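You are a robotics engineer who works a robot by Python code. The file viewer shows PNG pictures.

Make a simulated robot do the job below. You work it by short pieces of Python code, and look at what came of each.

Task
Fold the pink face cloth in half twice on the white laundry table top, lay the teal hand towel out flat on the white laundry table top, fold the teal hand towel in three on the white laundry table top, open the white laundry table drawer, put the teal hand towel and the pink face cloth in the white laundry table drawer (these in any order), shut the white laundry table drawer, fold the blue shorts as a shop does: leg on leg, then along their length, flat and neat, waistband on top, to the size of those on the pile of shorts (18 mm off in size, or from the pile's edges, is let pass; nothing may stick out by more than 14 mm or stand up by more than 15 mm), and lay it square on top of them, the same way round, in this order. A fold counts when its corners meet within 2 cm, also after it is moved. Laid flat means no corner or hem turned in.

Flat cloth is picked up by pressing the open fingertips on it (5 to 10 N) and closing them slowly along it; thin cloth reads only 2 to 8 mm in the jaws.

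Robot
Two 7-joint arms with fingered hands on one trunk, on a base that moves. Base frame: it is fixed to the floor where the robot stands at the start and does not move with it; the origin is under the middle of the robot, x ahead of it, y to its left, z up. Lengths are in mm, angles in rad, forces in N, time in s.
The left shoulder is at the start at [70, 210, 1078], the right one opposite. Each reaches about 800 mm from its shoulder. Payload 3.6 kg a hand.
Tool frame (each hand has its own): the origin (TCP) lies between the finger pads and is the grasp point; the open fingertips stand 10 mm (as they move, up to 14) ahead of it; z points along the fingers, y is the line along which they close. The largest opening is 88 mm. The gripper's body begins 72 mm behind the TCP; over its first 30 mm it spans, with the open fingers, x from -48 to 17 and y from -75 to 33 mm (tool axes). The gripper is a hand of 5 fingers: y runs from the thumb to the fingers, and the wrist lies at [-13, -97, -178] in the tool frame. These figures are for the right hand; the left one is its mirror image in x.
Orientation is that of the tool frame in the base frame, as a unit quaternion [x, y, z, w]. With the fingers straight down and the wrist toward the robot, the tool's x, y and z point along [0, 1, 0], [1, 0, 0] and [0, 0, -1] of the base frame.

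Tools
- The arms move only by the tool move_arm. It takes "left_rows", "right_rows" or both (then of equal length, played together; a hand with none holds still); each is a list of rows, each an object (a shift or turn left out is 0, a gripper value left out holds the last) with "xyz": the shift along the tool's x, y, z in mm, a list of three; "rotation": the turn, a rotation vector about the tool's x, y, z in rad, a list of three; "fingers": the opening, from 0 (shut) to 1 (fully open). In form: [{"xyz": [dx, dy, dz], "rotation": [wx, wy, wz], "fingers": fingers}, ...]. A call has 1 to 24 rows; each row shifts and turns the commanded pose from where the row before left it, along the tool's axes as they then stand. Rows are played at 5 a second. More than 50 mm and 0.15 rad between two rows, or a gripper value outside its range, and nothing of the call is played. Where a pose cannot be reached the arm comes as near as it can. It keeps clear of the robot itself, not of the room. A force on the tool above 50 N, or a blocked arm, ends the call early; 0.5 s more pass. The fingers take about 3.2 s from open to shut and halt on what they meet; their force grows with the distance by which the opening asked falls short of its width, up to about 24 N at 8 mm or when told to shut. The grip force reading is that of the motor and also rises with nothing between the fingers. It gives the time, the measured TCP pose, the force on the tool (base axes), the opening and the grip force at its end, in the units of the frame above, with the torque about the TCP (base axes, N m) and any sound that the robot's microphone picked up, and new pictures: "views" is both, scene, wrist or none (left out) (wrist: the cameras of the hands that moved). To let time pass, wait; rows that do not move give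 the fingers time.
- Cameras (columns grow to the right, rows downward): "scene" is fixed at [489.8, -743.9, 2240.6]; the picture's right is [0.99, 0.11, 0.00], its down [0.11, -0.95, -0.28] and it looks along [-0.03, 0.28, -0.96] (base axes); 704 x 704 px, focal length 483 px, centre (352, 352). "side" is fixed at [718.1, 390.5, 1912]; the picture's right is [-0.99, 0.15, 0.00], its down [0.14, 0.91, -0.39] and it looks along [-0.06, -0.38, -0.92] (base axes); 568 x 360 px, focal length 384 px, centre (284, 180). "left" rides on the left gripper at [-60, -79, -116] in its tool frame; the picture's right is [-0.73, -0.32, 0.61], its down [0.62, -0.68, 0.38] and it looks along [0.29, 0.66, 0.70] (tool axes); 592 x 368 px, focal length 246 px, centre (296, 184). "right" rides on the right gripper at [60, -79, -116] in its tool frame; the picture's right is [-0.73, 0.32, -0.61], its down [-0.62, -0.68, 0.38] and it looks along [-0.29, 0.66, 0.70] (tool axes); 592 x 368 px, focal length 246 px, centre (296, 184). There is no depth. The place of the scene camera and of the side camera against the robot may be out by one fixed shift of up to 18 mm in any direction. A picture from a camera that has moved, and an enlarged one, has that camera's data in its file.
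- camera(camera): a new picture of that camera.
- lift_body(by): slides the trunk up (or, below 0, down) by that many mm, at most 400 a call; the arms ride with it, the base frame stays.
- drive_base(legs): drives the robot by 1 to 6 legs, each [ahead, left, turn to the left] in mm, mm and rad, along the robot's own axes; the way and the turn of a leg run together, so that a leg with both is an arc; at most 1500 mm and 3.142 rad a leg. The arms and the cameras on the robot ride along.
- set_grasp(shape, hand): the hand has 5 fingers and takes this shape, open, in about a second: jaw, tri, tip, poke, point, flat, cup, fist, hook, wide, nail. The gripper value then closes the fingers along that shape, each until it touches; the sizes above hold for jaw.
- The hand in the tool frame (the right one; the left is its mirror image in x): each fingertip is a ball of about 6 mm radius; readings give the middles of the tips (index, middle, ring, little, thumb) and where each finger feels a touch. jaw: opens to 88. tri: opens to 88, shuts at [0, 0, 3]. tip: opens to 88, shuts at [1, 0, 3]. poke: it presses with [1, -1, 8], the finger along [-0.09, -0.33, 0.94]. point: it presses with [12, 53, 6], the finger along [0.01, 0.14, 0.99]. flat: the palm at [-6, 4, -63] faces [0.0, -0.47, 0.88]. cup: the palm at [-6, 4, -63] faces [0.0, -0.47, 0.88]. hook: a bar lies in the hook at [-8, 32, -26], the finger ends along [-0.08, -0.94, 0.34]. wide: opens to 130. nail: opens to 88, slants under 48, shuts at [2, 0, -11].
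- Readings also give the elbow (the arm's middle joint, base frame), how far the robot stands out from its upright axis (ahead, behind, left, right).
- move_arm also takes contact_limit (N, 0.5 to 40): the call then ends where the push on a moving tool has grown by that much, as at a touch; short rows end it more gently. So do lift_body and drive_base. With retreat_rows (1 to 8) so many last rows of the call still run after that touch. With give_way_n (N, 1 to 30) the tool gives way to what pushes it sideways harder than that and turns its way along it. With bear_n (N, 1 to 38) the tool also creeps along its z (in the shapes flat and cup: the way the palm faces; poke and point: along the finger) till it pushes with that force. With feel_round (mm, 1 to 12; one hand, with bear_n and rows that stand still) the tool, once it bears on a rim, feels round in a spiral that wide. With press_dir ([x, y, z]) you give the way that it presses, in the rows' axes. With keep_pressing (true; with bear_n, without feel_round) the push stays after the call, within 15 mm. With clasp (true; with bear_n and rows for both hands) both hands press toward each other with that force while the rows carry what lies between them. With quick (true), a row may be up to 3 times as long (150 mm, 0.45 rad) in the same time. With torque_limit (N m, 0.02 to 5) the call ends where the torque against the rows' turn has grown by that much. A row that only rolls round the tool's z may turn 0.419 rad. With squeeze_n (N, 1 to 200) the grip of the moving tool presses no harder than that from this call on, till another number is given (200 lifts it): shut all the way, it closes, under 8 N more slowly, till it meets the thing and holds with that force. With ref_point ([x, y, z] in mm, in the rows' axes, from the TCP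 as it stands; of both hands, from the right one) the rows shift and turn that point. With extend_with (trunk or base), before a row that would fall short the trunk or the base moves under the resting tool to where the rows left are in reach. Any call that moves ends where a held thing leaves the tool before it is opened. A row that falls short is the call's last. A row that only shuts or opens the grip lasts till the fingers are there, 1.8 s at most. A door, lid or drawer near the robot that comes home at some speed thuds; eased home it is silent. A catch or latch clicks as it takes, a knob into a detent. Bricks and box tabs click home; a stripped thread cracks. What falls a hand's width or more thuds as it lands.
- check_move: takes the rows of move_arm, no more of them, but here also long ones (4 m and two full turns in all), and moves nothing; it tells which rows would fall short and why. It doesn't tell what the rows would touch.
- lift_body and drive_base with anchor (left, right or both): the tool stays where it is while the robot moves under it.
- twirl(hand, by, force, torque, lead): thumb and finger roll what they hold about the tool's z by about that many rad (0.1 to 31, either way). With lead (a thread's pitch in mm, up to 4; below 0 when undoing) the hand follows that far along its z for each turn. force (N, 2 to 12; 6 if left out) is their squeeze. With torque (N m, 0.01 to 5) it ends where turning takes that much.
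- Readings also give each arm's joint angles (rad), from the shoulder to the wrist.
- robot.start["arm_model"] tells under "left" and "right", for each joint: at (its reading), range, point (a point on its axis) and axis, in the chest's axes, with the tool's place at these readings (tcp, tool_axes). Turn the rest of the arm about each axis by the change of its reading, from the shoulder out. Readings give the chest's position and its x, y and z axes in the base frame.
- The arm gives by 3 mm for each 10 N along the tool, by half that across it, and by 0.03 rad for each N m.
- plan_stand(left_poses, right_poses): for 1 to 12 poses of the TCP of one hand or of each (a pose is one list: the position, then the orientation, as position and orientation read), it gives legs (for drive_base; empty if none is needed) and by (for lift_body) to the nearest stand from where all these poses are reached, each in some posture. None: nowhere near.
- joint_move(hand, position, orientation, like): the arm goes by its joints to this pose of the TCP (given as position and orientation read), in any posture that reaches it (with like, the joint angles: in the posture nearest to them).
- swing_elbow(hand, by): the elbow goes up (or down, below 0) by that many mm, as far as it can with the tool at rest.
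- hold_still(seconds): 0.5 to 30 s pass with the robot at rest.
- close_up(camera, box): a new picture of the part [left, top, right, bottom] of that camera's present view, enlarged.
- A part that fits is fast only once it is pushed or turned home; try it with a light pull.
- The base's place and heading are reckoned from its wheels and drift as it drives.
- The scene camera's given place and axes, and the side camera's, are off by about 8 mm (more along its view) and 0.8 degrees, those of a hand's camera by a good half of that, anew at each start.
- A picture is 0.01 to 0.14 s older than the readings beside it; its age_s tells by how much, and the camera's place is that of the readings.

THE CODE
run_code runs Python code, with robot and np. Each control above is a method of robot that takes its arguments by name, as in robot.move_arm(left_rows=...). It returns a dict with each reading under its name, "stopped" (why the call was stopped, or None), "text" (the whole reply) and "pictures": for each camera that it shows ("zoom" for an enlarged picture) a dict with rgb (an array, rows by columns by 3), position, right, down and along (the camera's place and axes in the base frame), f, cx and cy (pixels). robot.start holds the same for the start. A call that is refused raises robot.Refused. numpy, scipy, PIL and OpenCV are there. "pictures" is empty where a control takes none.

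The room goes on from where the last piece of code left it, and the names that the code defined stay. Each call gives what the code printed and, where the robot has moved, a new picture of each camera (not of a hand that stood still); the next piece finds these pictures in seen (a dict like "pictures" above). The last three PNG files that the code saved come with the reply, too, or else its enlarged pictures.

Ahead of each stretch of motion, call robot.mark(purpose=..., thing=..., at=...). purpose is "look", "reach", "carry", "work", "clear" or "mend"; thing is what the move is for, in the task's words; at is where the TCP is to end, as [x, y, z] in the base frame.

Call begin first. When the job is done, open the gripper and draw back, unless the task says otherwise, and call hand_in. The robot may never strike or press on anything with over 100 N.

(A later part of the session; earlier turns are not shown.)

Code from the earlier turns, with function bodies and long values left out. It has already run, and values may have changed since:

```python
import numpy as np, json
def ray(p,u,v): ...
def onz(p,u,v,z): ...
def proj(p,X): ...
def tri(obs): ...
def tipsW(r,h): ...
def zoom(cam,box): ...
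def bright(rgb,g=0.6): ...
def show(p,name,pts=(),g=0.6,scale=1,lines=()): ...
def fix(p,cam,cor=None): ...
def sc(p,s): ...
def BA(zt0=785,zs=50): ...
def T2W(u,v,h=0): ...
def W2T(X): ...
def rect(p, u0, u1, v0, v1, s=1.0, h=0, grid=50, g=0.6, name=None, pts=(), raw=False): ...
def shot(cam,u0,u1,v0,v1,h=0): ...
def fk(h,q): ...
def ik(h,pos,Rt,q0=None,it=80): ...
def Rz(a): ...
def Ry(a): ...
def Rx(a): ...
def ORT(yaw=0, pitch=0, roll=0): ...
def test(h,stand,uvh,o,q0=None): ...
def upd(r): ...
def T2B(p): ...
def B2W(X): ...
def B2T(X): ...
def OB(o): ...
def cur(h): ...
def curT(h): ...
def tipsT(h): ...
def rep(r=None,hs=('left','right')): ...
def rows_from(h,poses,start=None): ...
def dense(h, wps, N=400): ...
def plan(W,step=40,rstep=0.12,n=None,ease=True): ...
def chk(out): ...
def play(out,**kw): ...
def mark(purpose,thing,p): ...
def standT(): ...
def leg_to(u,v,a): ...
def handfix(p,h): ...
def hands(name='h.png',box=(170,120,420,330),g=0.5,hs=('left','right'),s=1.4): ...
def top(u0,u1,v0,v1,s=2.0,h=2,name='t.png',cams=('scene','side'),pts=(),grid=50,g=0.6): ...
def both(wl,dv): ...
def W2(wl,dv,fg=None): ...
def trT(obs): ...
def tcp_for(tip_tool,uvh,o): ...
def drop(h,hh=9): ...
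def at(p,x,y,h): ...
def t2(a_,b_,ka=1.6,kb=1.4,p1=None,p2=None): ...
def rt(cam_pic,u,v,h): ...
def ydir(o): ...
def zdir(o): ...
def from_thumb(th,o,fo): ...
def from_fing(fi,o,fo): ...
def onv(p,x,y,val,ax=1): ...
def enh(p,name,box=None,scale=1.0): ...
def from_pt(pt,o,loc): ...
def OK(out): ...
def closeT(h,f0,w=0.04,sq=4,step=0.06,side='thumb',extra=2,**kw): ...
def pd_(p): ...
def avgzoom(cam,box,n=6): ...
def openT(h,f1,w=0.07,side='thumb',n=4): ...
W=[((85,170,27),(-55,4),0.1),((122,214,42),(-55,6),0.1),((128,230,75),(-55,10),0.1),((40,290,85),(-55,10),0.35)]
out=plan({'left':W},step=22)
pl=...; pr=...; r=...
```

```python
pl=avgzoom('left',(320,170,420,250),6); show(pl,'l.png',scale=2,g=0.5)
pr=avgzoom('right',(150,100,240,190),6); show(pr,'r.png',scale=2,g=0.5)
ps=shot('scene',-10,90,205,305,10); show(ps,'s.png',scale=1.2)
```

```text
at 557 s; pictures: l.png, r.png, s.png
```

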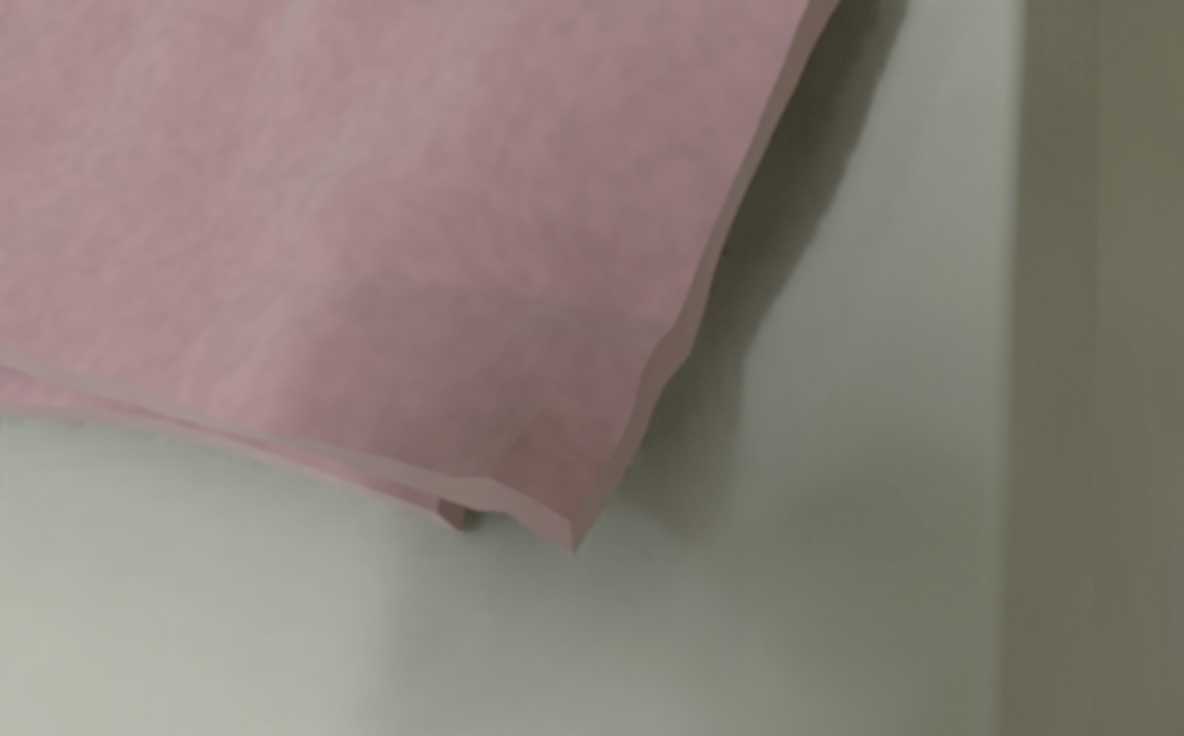

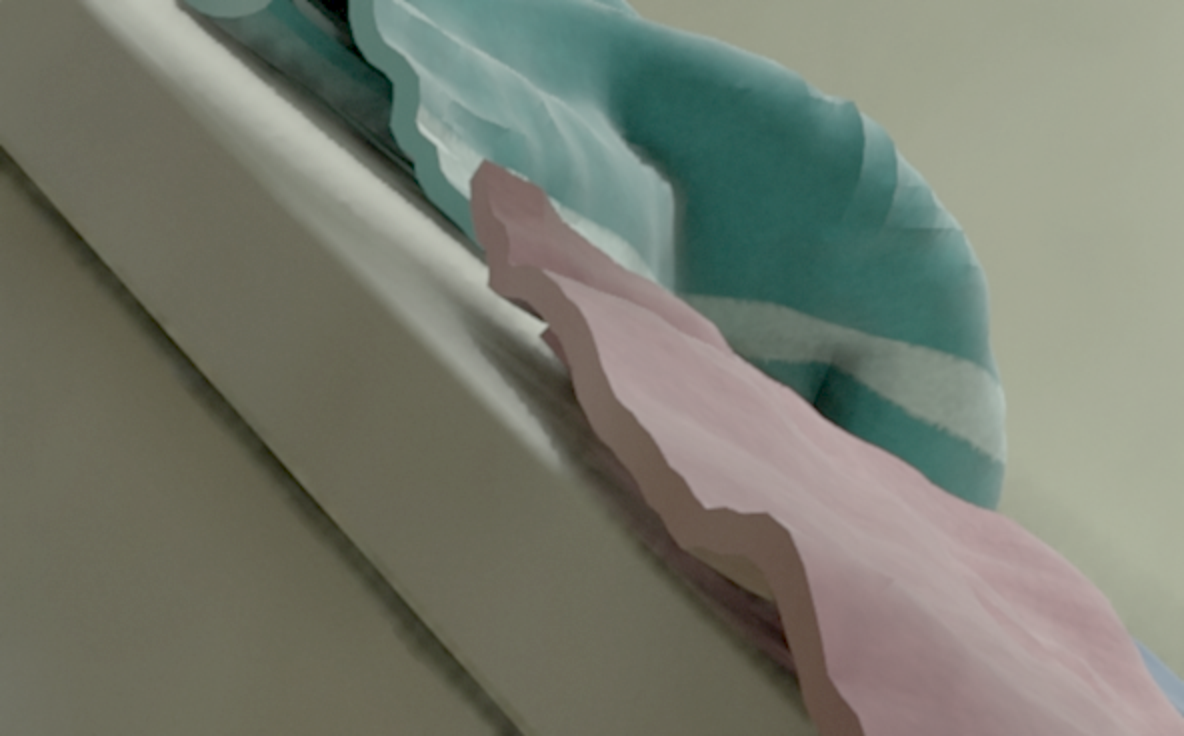

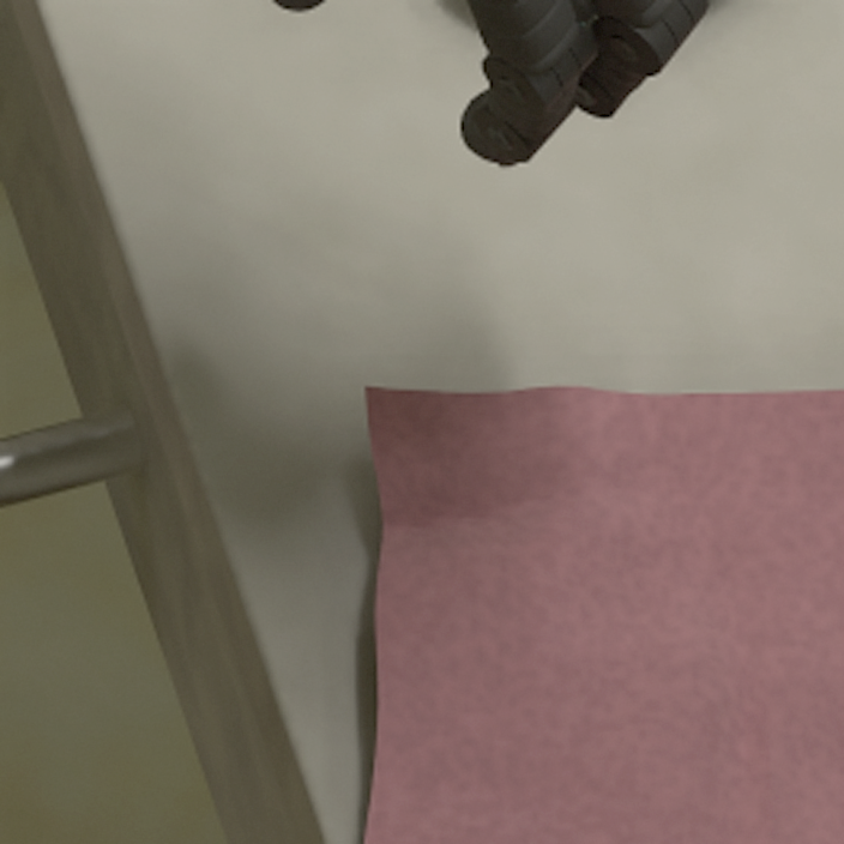

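```python
print('TL top',trT([(pl,570/2,517/2),(pr,485/2,160/2),(ps,367/1.2,386/1.2)]))
print('TL top l+s',trT([(pl,570/2,517/2),(ps,367/1.2,386/1.2)]))
print('TL top l+r',trT([(pl,570/2,517/2),(pr,485/2,160/2)]))
print('TL bot',trT([(pl,574/2,553/2),(pr,471/2,182/2)]))
print('BL bot',trT([(pl,462/2,530/2),(pr,541/2,335/2)]), at(pl,462/2,530/2,2))
print('edge pt',trT([(pl,690/2,352/2),(pr,490/2,288/2)]))
print('table edge',at(pl,1005/2,400/2,2),at(pl,1020/2,50/2,2))
```

```text
TL top (array([ 31. , 260.9,  17.5]), [1.6, 0.9, 1.3])
TL top l+s (array([ 30.2, 260.9,  20.2]), [0.9, 0.9])
TL top l+r (array([ 31.7, 260.5,  17.2]), [1.0, 1.0])
TL bot (array([ 33.3, 262. ,  13.5]), [0.9, 0.9])
BL bot (array([ 51.7, 254.6,   2.3]), [0.8, 0.8]) [ 52.7 253.9   2. ]
edge pt (array([ 29.3, 239.7,   5.2]), [0.8, 0.8])
table edge [  4.4 244.2   2. ] [  4.1 210.5   2. ]
at 557 s; pictures: none, as the robot has not moved
```

```python
o=(-62,35)
W=[(from_thumb((22,283,22),(-60,30),0.3),(-60,30),0.3),(from_thumb((25,276,9.8),o,0.3),o,0.3),(from_thumb((36,253,9.8),o,0.3),o,0.3)]
o1=plan({'left':W[:2]},step=22)
if OK(o1):
    mark('mend','pink face cloth',W[-1][0])
    r=play(o1)
    r=play(plan({'left':W[2:]},step=10),contact_limit=6); rep(r); print(r['stopped']); print(np.round(tipsT('left'),1))
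    pl=avgzoom('left',(230,170,380,300),3); show(pl,'l.png',scale=1.6,g=0.5)
    pr=avgzoom('right',(130,70,260,200),3); show(pr,'r.png',scale=1.6,g=0.5)
```

```text
6 rows: every row is in reach
left fingertips at the last pose, as now bent (base frame): [[608.0, -74.0, 812.0], [616.0, -63.0, 813.0], [624.0, -52.0, 816.0], [630.0, -39.0, 825.0], [583.0, -48.0, 789.0]]
left T [ 43.2 240.   23.3] o [-62.   35.   -0.4] F [0.0, 1.8, 0.6] w 27.9 g 0.0 q [ 1.27  0.98 -1.81  1.95  1.06  0.06  0.15]
right T [-11.8  64.7  11.7] o [44.5 49.8  0.1] F [0.6, 0.1, -1.1] w 15.9 g 5.0 q [-0.04  0.97 -0.59  2.14  0.73  0.05 -0.  ]
t 560.6 chest z 1074.4
None
[[ 47.1 221.6  32.3]
 [ 59.2 229.5  32.1]
 [ 71.6 236.2  34.2]
 [ 80.8 245.9  43.9]
 [ 36.  254.2  11. ]]
at 561 s; pictures: scene, left, side, l.png, r.png
```

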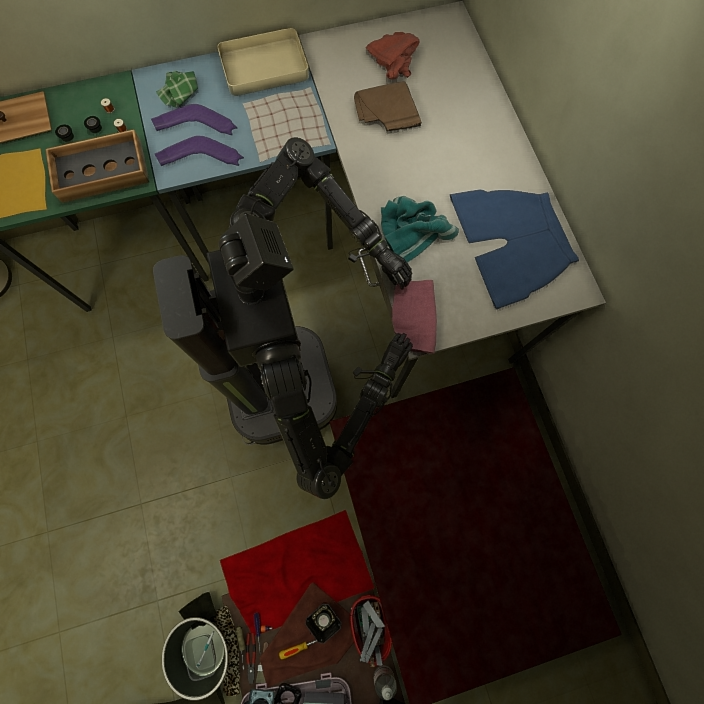

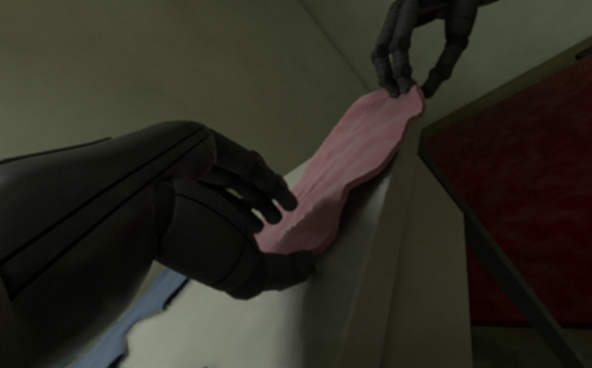

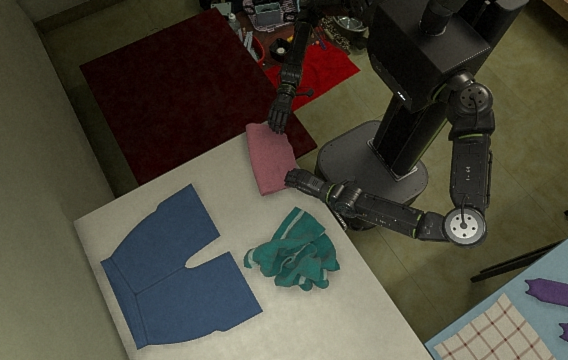

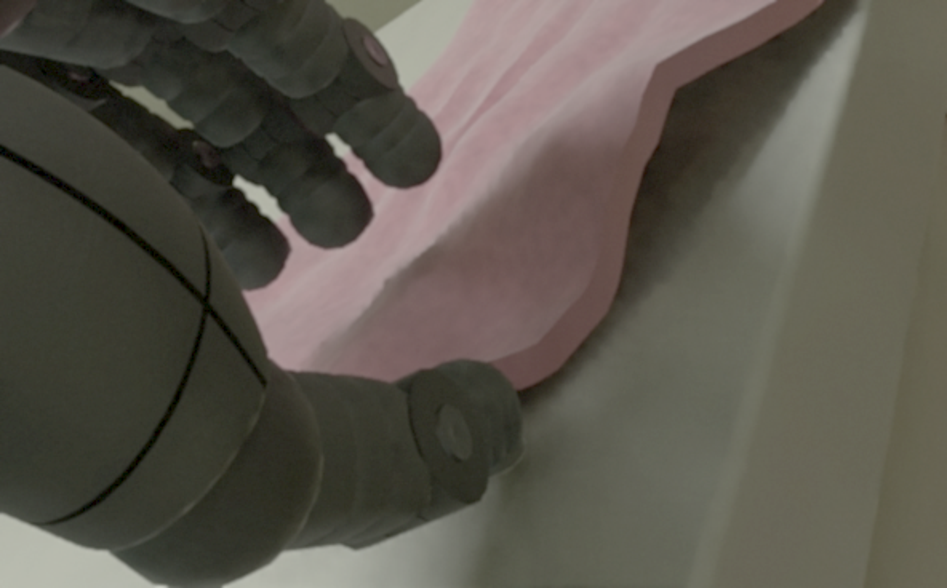

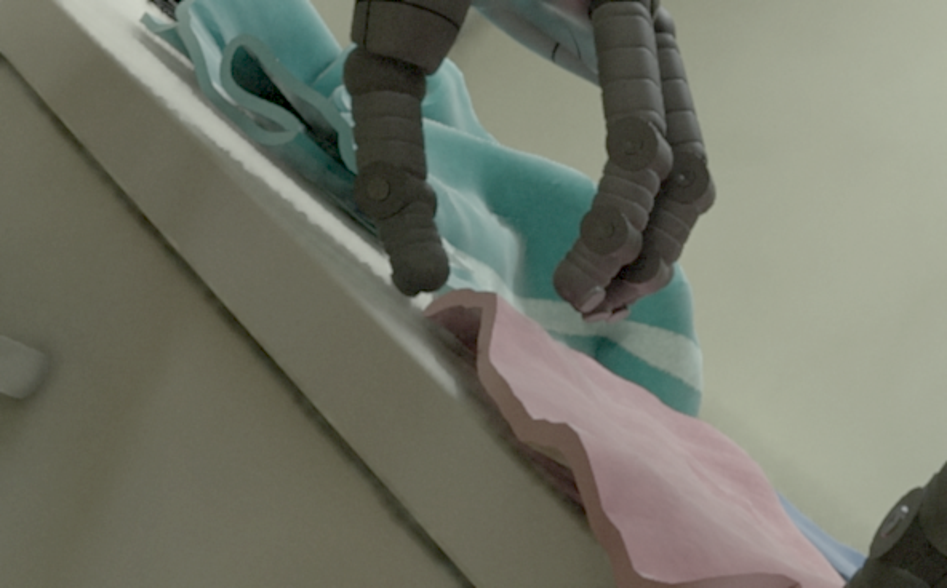

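```python
o=(-62,7)
W=[(from_thumb((36,254,10),o,0.27),o,0.27)]
out=plan({'left':W},step=10,rstep=0.12)
if OK(out):
    mark('mend','pink face cloth',W[-1][0])
    r=play(out,contact_limit=7); rep(r,('left',)); print(r['stopped']); print(np.round(tipsT('left'),1))
    pl=avgzoom('left',(230,170,380,300),3); show(pl,'l.png',scale=1.6,g=0.5)
    pr=avgzoom('right',(130,70,260,200),3); show(pr,'r.png',scale=1.6,g=0.5)
```

```text
6 rows: every row is in reach
left fingertips at the last pose, as now bent (base frame): [[629.0, -92.0, 794.0], [638.0, -81.0, 794.0], [648.0, -71.0, 798.0], [656.0, -61.0, 808.0], [602.0, -63.0, 790.0]]
left T [ 44.6 237.5  15.3] o [-62.    7.    0.5] F [-0.6, 0.9, 1.9] w 24.9 g 0.0 q [ 1.52  0.81 -1.88  1.94  1.25 -0.5   0.2 ]
t 562.3 chest z 1074.4
None
[[ 47.7 219.7  14.2]
 [ 61.6 225.6  14.2]
 [ 73.2 232.6  17.9]
 [ 85.  238.   28.4]
 [ 35.8 254.   11.5]]
at 562 s; pictures: scene, left, side, l.png, r.png
```

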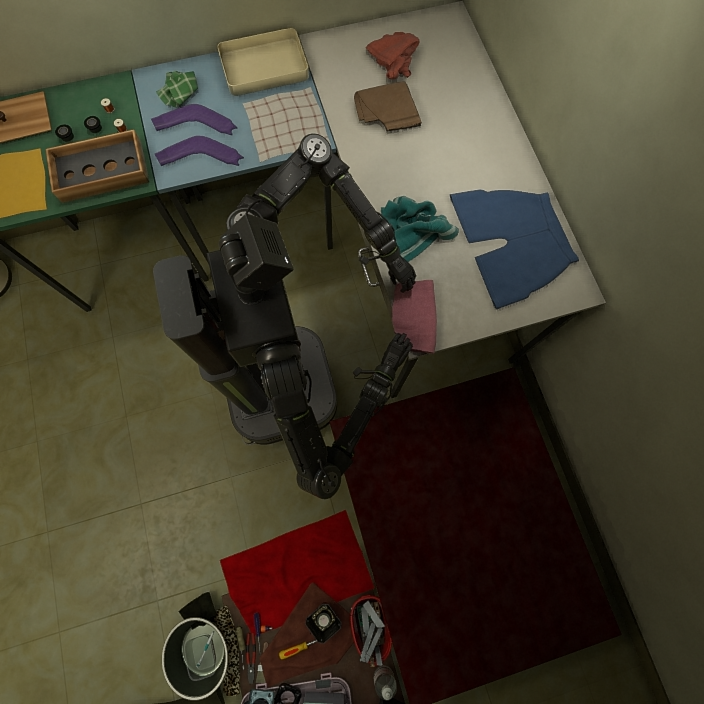

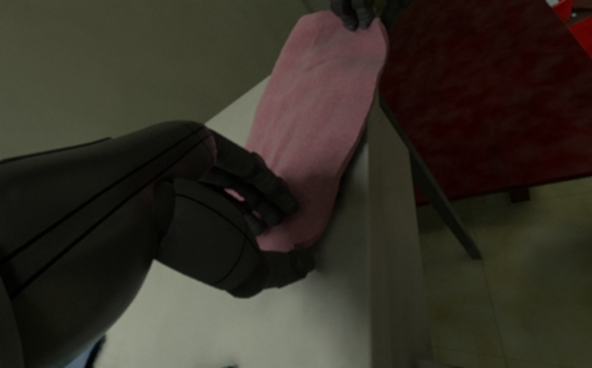

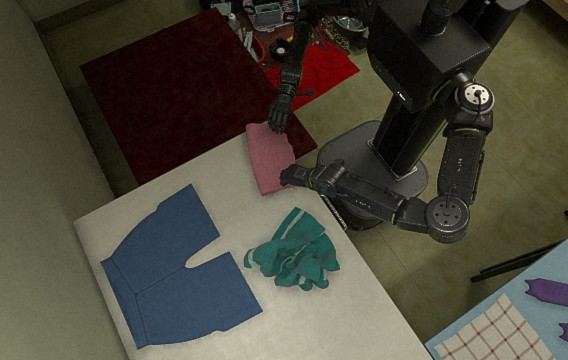

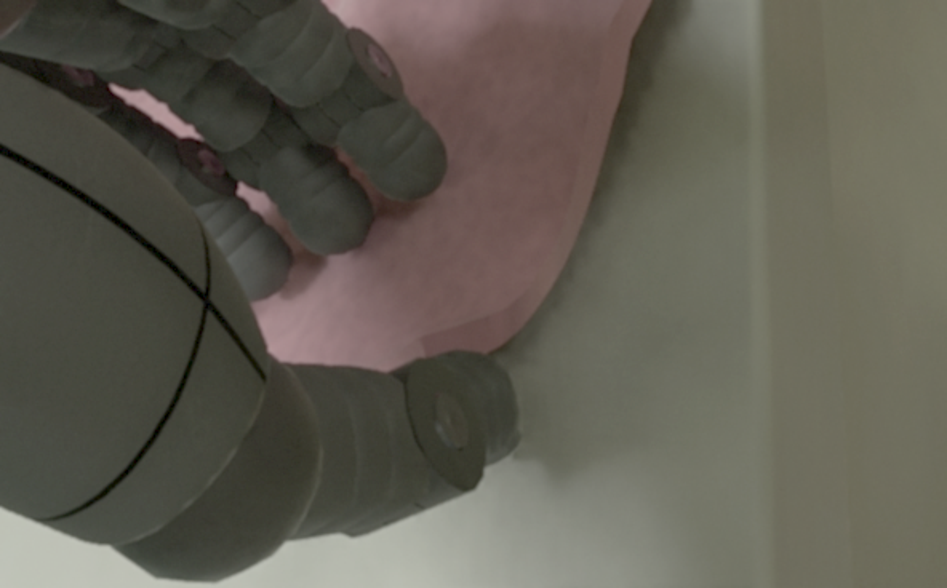

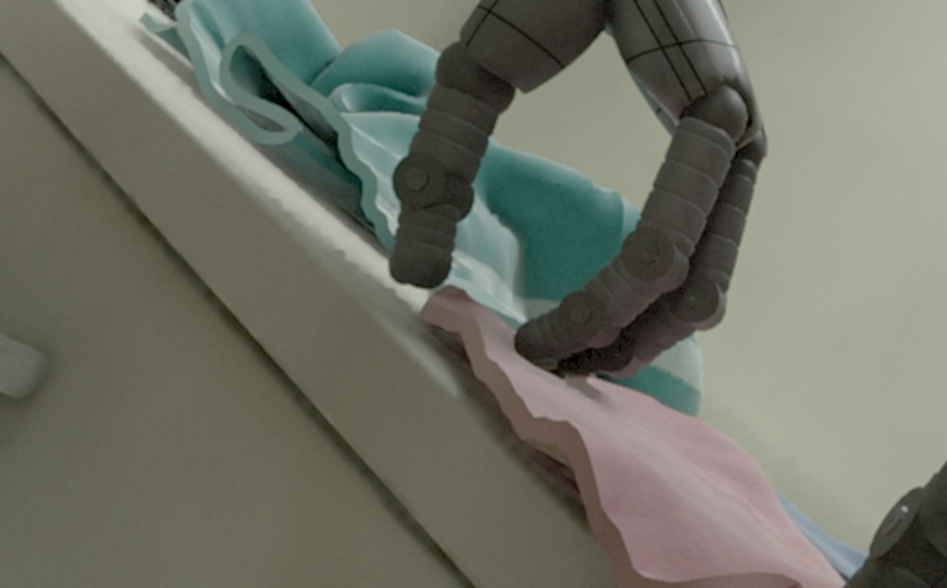

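```python
r=closeT('left',0.27,w=0.06,sq=4,side='finger',step=0.05,bear_n=3,press_dir=pd_(7)); rep(r,('left',)); print(np.round(tipsT('left'),1))
p_,o_=curT('left')
r=play(plan({'left':[((p_[0]-2,p_[1]+8,p_[2]+25),(-62,12),None)]},step=10)); rep(r); print(r['stopped'])
pl=avgzoom('left',(230,140,400,300),3); show(pl,'l.png',scale=1.6,g=0.5)
pr=avgzoom('right',(130,50,280,200),3); show(pr,'r.png',scale=1.6,g=0.5)
```

```text
left T [ 48.5 229.9  14.4] o [-62.    7.    0.6] F [0.1, -0.3, 3.0] w 13.5 g 4.2 q [ 1.52  0.78 -1.88  1.92  1.24 -0.5   0.22]
t 565.0 chest z 1074.4
[[ 49.1 218.2  13.2]
 [ 61.8 222.9  14.1]
 [ 71.8 234.9  15.3]
 [ 83.8 239.5  26.3]
 [ 44.  236.4  12.2]]
left T [ 46.8 238.   38.4] o [-61.9  11.9  -0.1] F [-0.4, 0.4, 0.6] w 11.7 g 4.3 q [ 1.53  0.86 -1.85  1.97  1.29 -0.44  0.16]
right T [-11.8  64.4  11.7] o [44.7 49.9  0.1] F [0.6, 0.2, -1.0] w 15.9 g 5.4 q [-0.04  0.97 -0.59  2.14  0.73  0.05 -0.  ]
t 566.4 chest z 1074.4
None
at 566 s; pictures: scene, left, side, l.png, r.png
```

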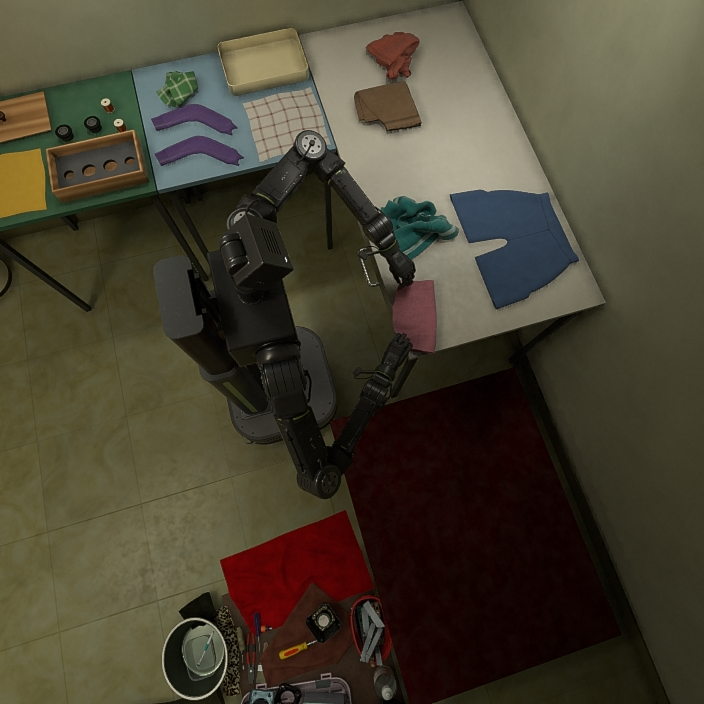

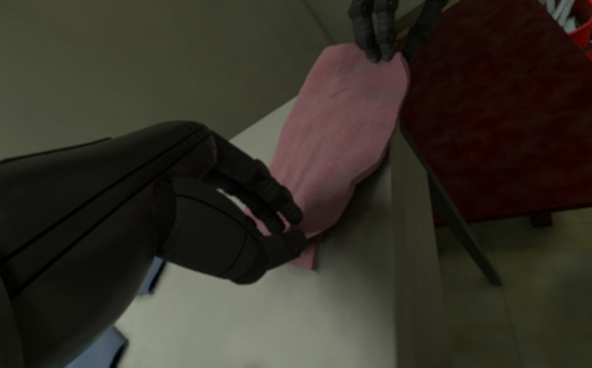

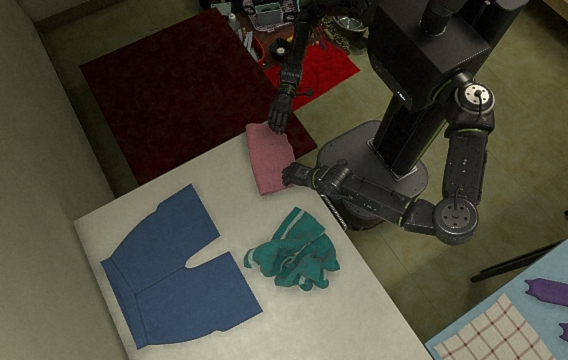

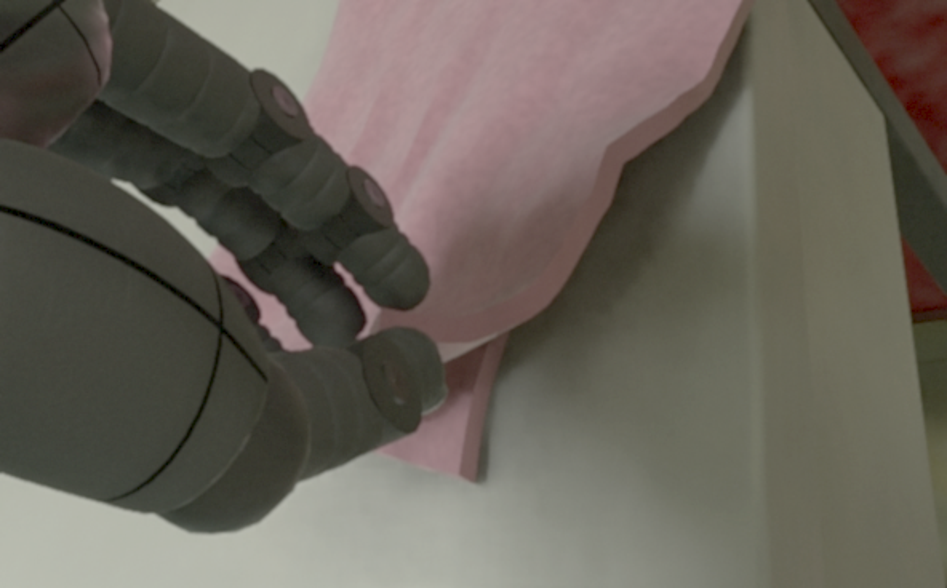

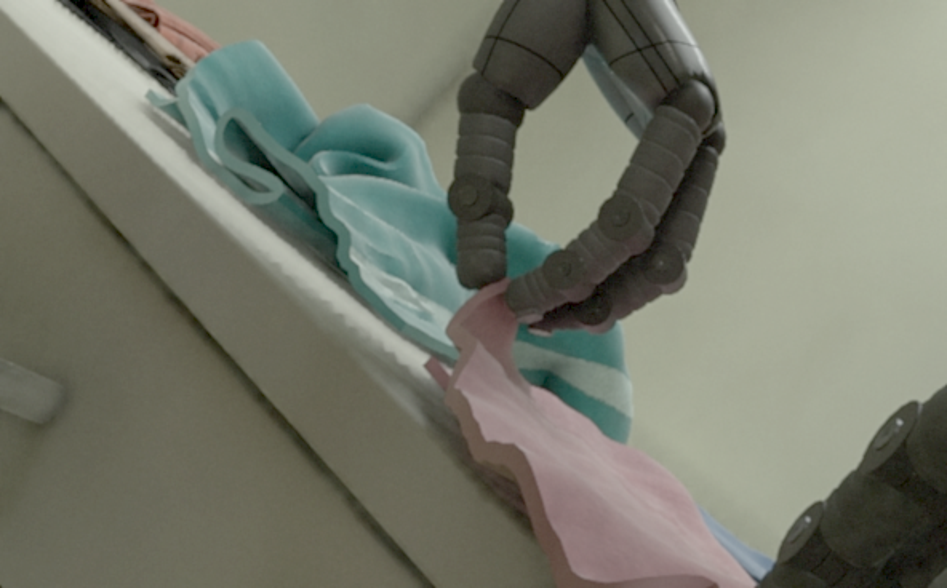

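```python
PHI=np.radians(10); CO=np.array([21.8,21.8]); e1=np.array([np.cos(PHI),np.sin(PHI)]); e2=np.array([-np.sin(PHI),np.cos(PHI)])
def CF(a_,b_,h_): 
    q=CO+a_*e1+b_*e2; return (q[0],q[1],h_)
def toCF(p): 
    q=np.array(p[:2])-CO; return np.round([q@e1,q@e2,p[2]],1)
WR=[((25,55,90),(45,35),None),((35,50,170),(47,25),None),((5,45,240),(50,20),None),(CF(-48,27,225),(50,20),None),(CF(-48,27,192),(50,20),None)]
WL=[((80,243,105),(-55,10),None),((65,246,183),(-45,10),None),((0,246,252),(-32,10),None),(CF(-48,228,237),(-25,10),None),(CF(-48,228,204),(-25,10),None)]
for x,y in zip(WR,WL): print(np.round(np.linalg.norm(np.array(x[0])-np.array(y[0]))),end=' ')
out=plan({'right':WR,'left':WL},step=25)
if OK(out):
    mark('mend','pink face cloth',WR[-1][0])
    r=play(out); rep(r); print(r['stopped'])
    pl=handfix(robot.camera(camera='left')['pictures']['left'],'left'); show(pl,'l.png',scale=2)
    pr=handfix(robot.camera(camera='right')['pictures']['right'],'right'); show(pr,'r.png',scale=2)
    pd=shot('side',-200,120,-100,340,80); show(pd,'d.png',scale=2)
```

```text
196.0 199.0 201.0 201.0 201.0 19 rows: left hand would fall short: row 17, 18, 19 (row 17: joint 4 at its end (1 is at the shoulder); short by 6.0 mm and 0.0 rad; the last pose is in reach with the trunk moved by -50.0 mm; with extend_with the robot looks for a place from which the rows are in reach)
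left fingertips at the last pose, as now bent (base frame): [[526.0, -123.0, 983.0], [528.0, -109.0, 984.0], [523.0, -95.0, 985.0], [524.0, -82.0, 995.0], [510.0, -119.0, 982.0]]
right fingertips at the last pose, as now bent (base frame): [[624.0, -273.0, 973.0], [638.0, -276.0, 974.0], [650.0, -285.0, 975.0], [662.0, -291.0, 985.0],
at 566 s; pictures: scene, side
```

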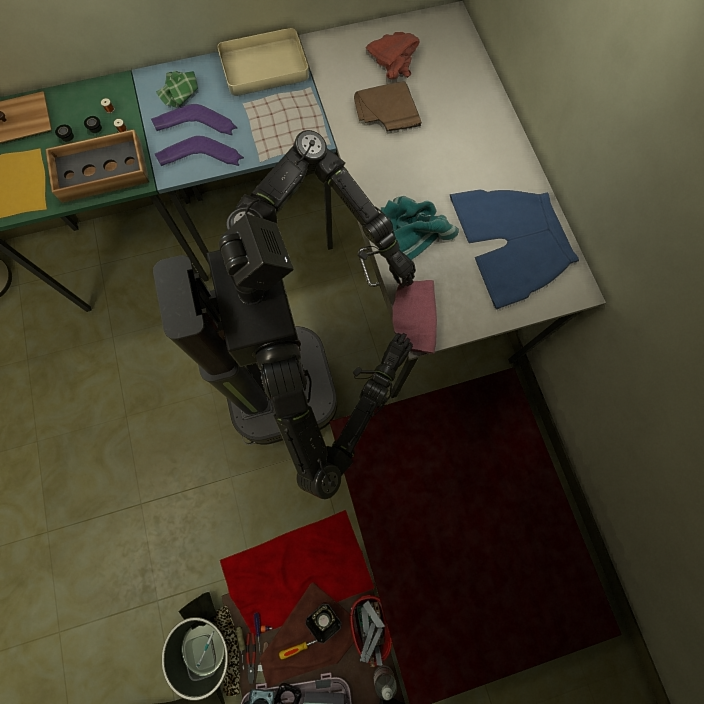

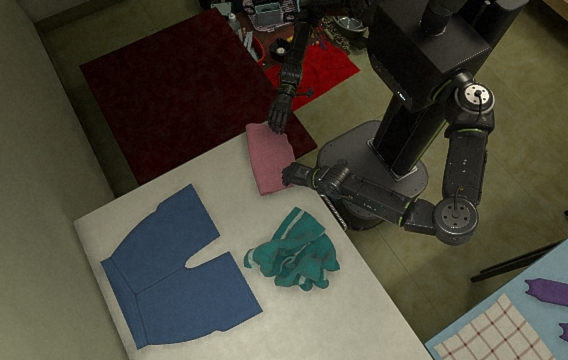

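```python
WR=[((25,55,90),(45,35),None),((35,50,170),(47,25),None),((10,45,240),(48,20),None),((-24,43,228),(48,20),None),((-24,43,194),(48,20),None)]
WL=[((80,243,105),(-55,10),None),((65,246,183),(-47,10),None),((12,246,252),(-40,10),None),((-32,244,240),(-38,8),None),((-32,244,206),(-38,8),None)]
out=plan({'right':WR,'left':WL},step=25)
if OK(out):
    mark('mend','pink face cloth',WR[-1][0])
    r=play(out); rep(r); print(r['stopped'])
    pl=handfix(robot.camera(camera='left')['pictures']['left'],'left'); show(pl,'l.png',scale=2)
    pr=handfix(robot.camera(camera='right')['pictures']['right'],'right'); show(pr,'r.png',scale=2)
    pd=shot('side',-200,120,-100,340,80); show(pd,'d.png',scale=2)
```

```text
17 rows: every row is in reach
left fingertips at the last pose, as now bent (base frame): [[553.0, -107.0, 984.0], [558.0, -94.0, 986.0], [557.0, -79.0, 987.0], [561.0, -66.0, 997.0], [538.0, -99.0, 984.0]]
right fingertips at the last pose, as now bent (base frame): [[629.0, -268.0, 975.0], [643.0, -271.0, 976.0], [655.0, -281.0, 977.0], [666.0, -287.0, 987.0], [625.0, -289.0, 970.0]]
STOPPED: stopped in row 12 (left hand): the held thing left the tool; the commanded pose is now the measured one
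left T [ 29.9 245.9 242.2] o [-41.5  10.   -0.1] F [0.2, 0.7, 1.2] w 0.0 g 4.0 q [ 1.99  0.9  -1.66  2.16  1.42 -0.94  0.71]
right T [ 20.   46.4 230.1] o [47.9 20.8  0.3] F [0.3, 0.1, -0.5] w 10.2 g 5.2 q [ 0.93  0.98 -0.54  2.25  1.36 -1.16  0.22]
t 569.3 chest z 1073.9
stopped in row 12 (left hand): the held thing left the tool; the commanded pose is now the measured one
at 570 s; pictures: scene, right, left, side, l.png, r.png, d.png
```

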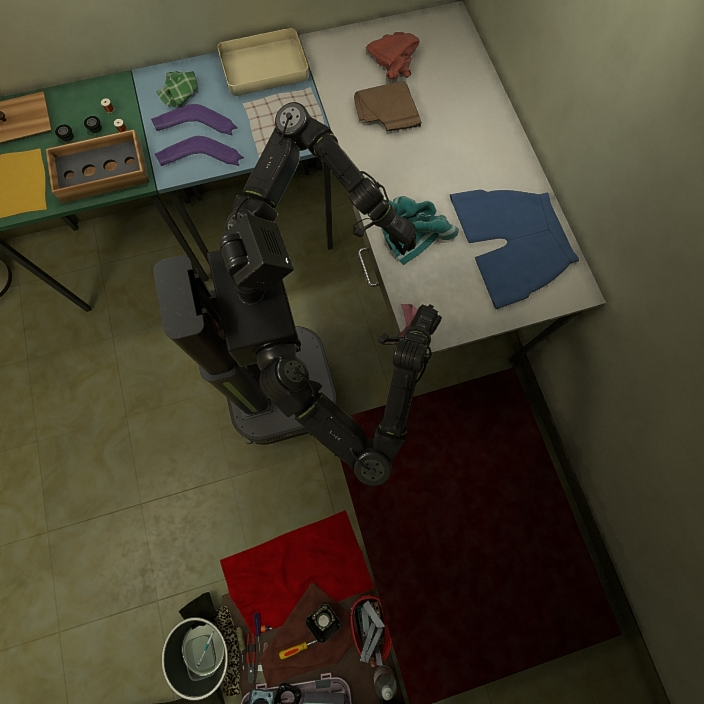

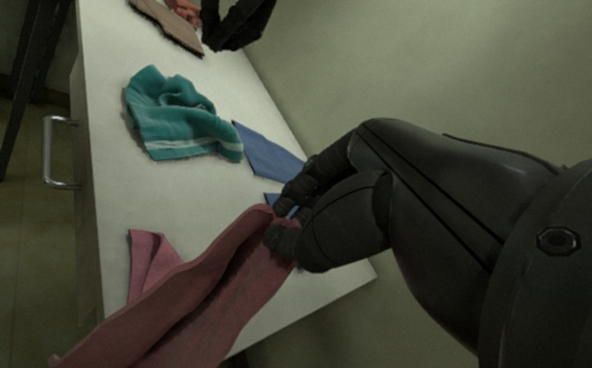

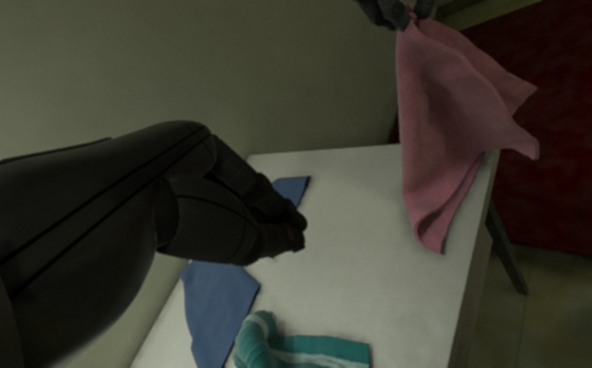

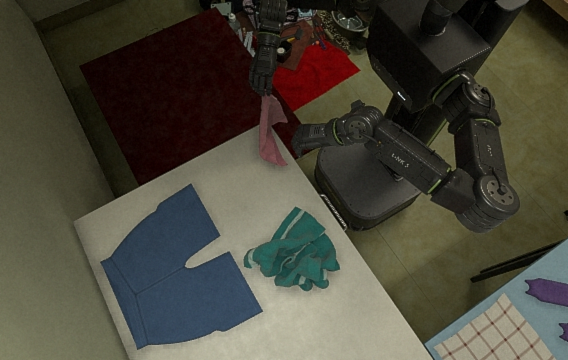

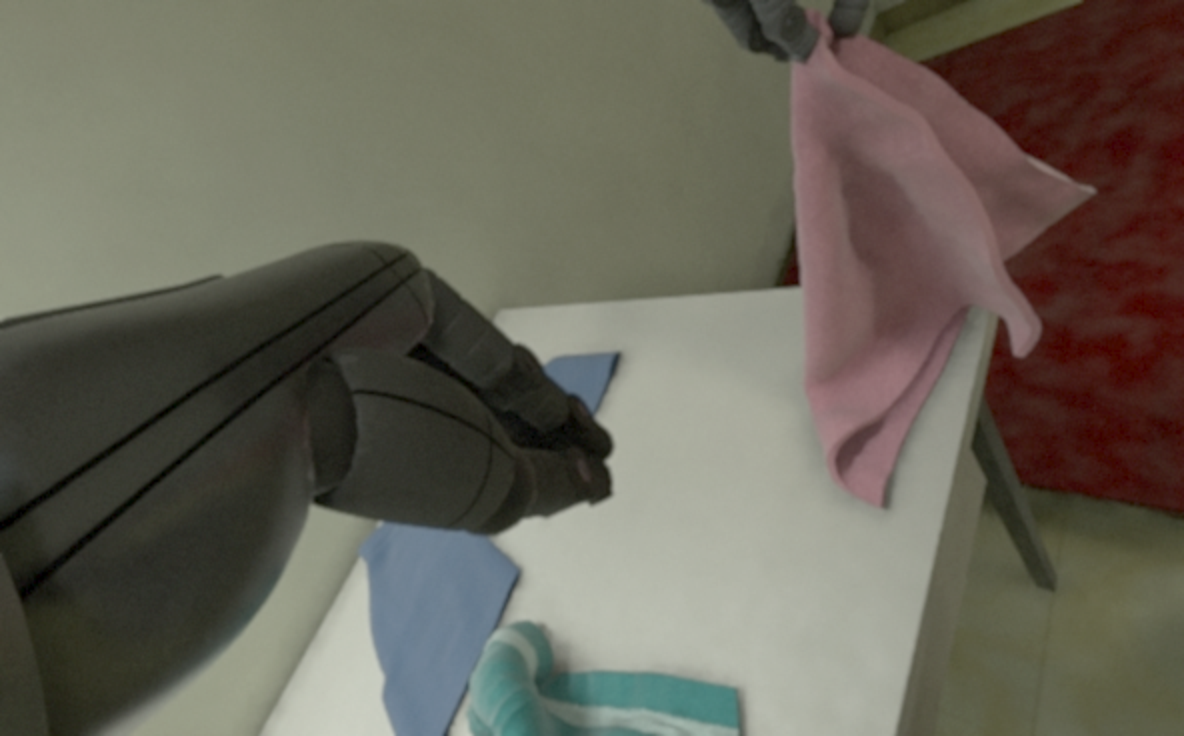

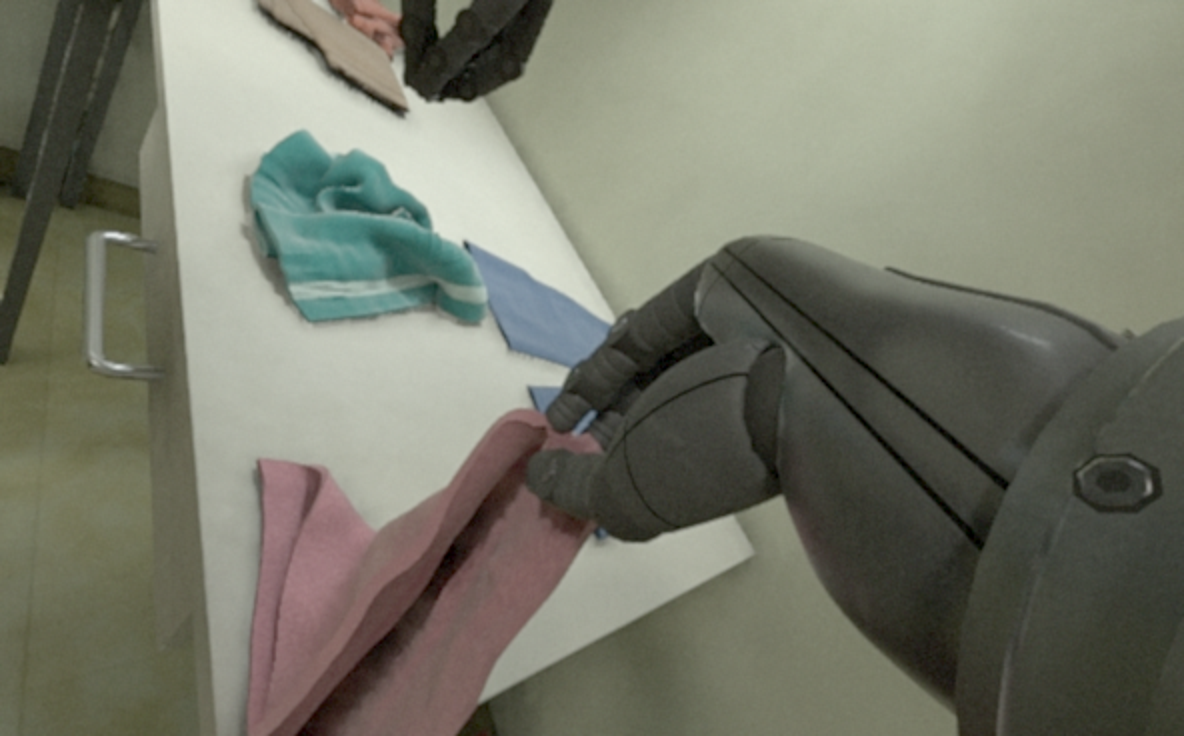

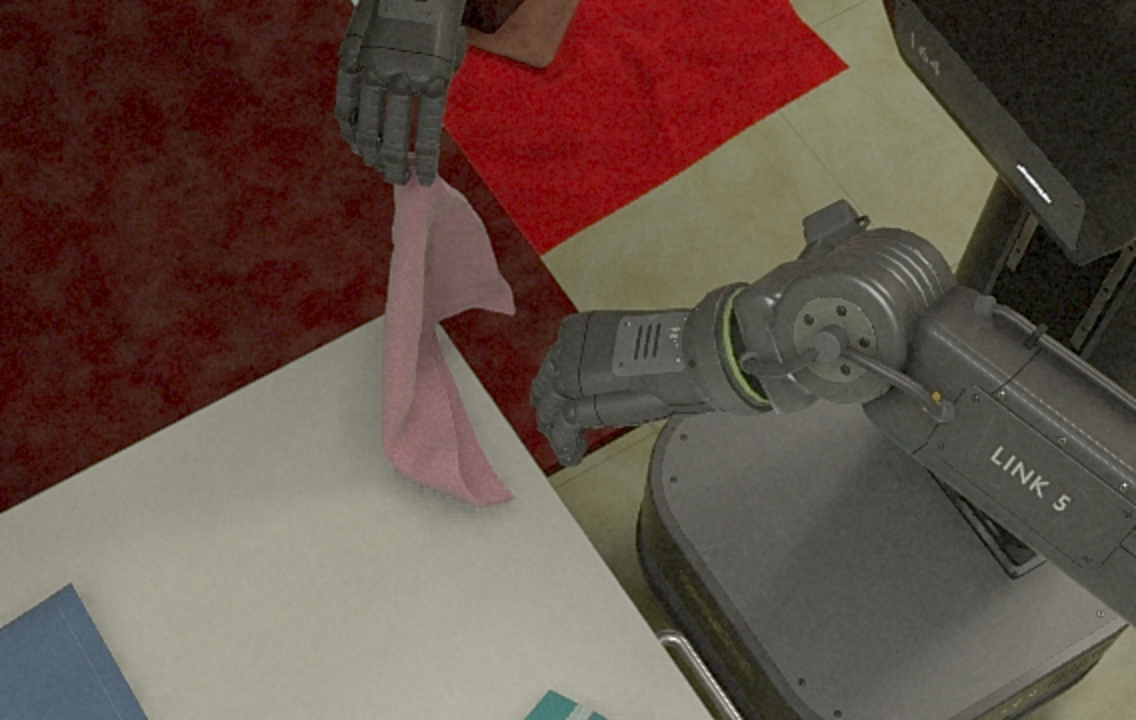

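```python
pl=avgzoom('left',(380,0,592,270),4); show(pl,'l.png',scale=2.4,g=0.5)
pr=avgzoom('right',(20,190,330,368),4); show(pr,'r.png',scale=2.4,g=0.5)
ps=shot('scene',-120,120,-40,240,60); show(ps,'s.png',scale=1.3)
```

```text
at 574 s; pictures: l.png, r.png, s.png
```

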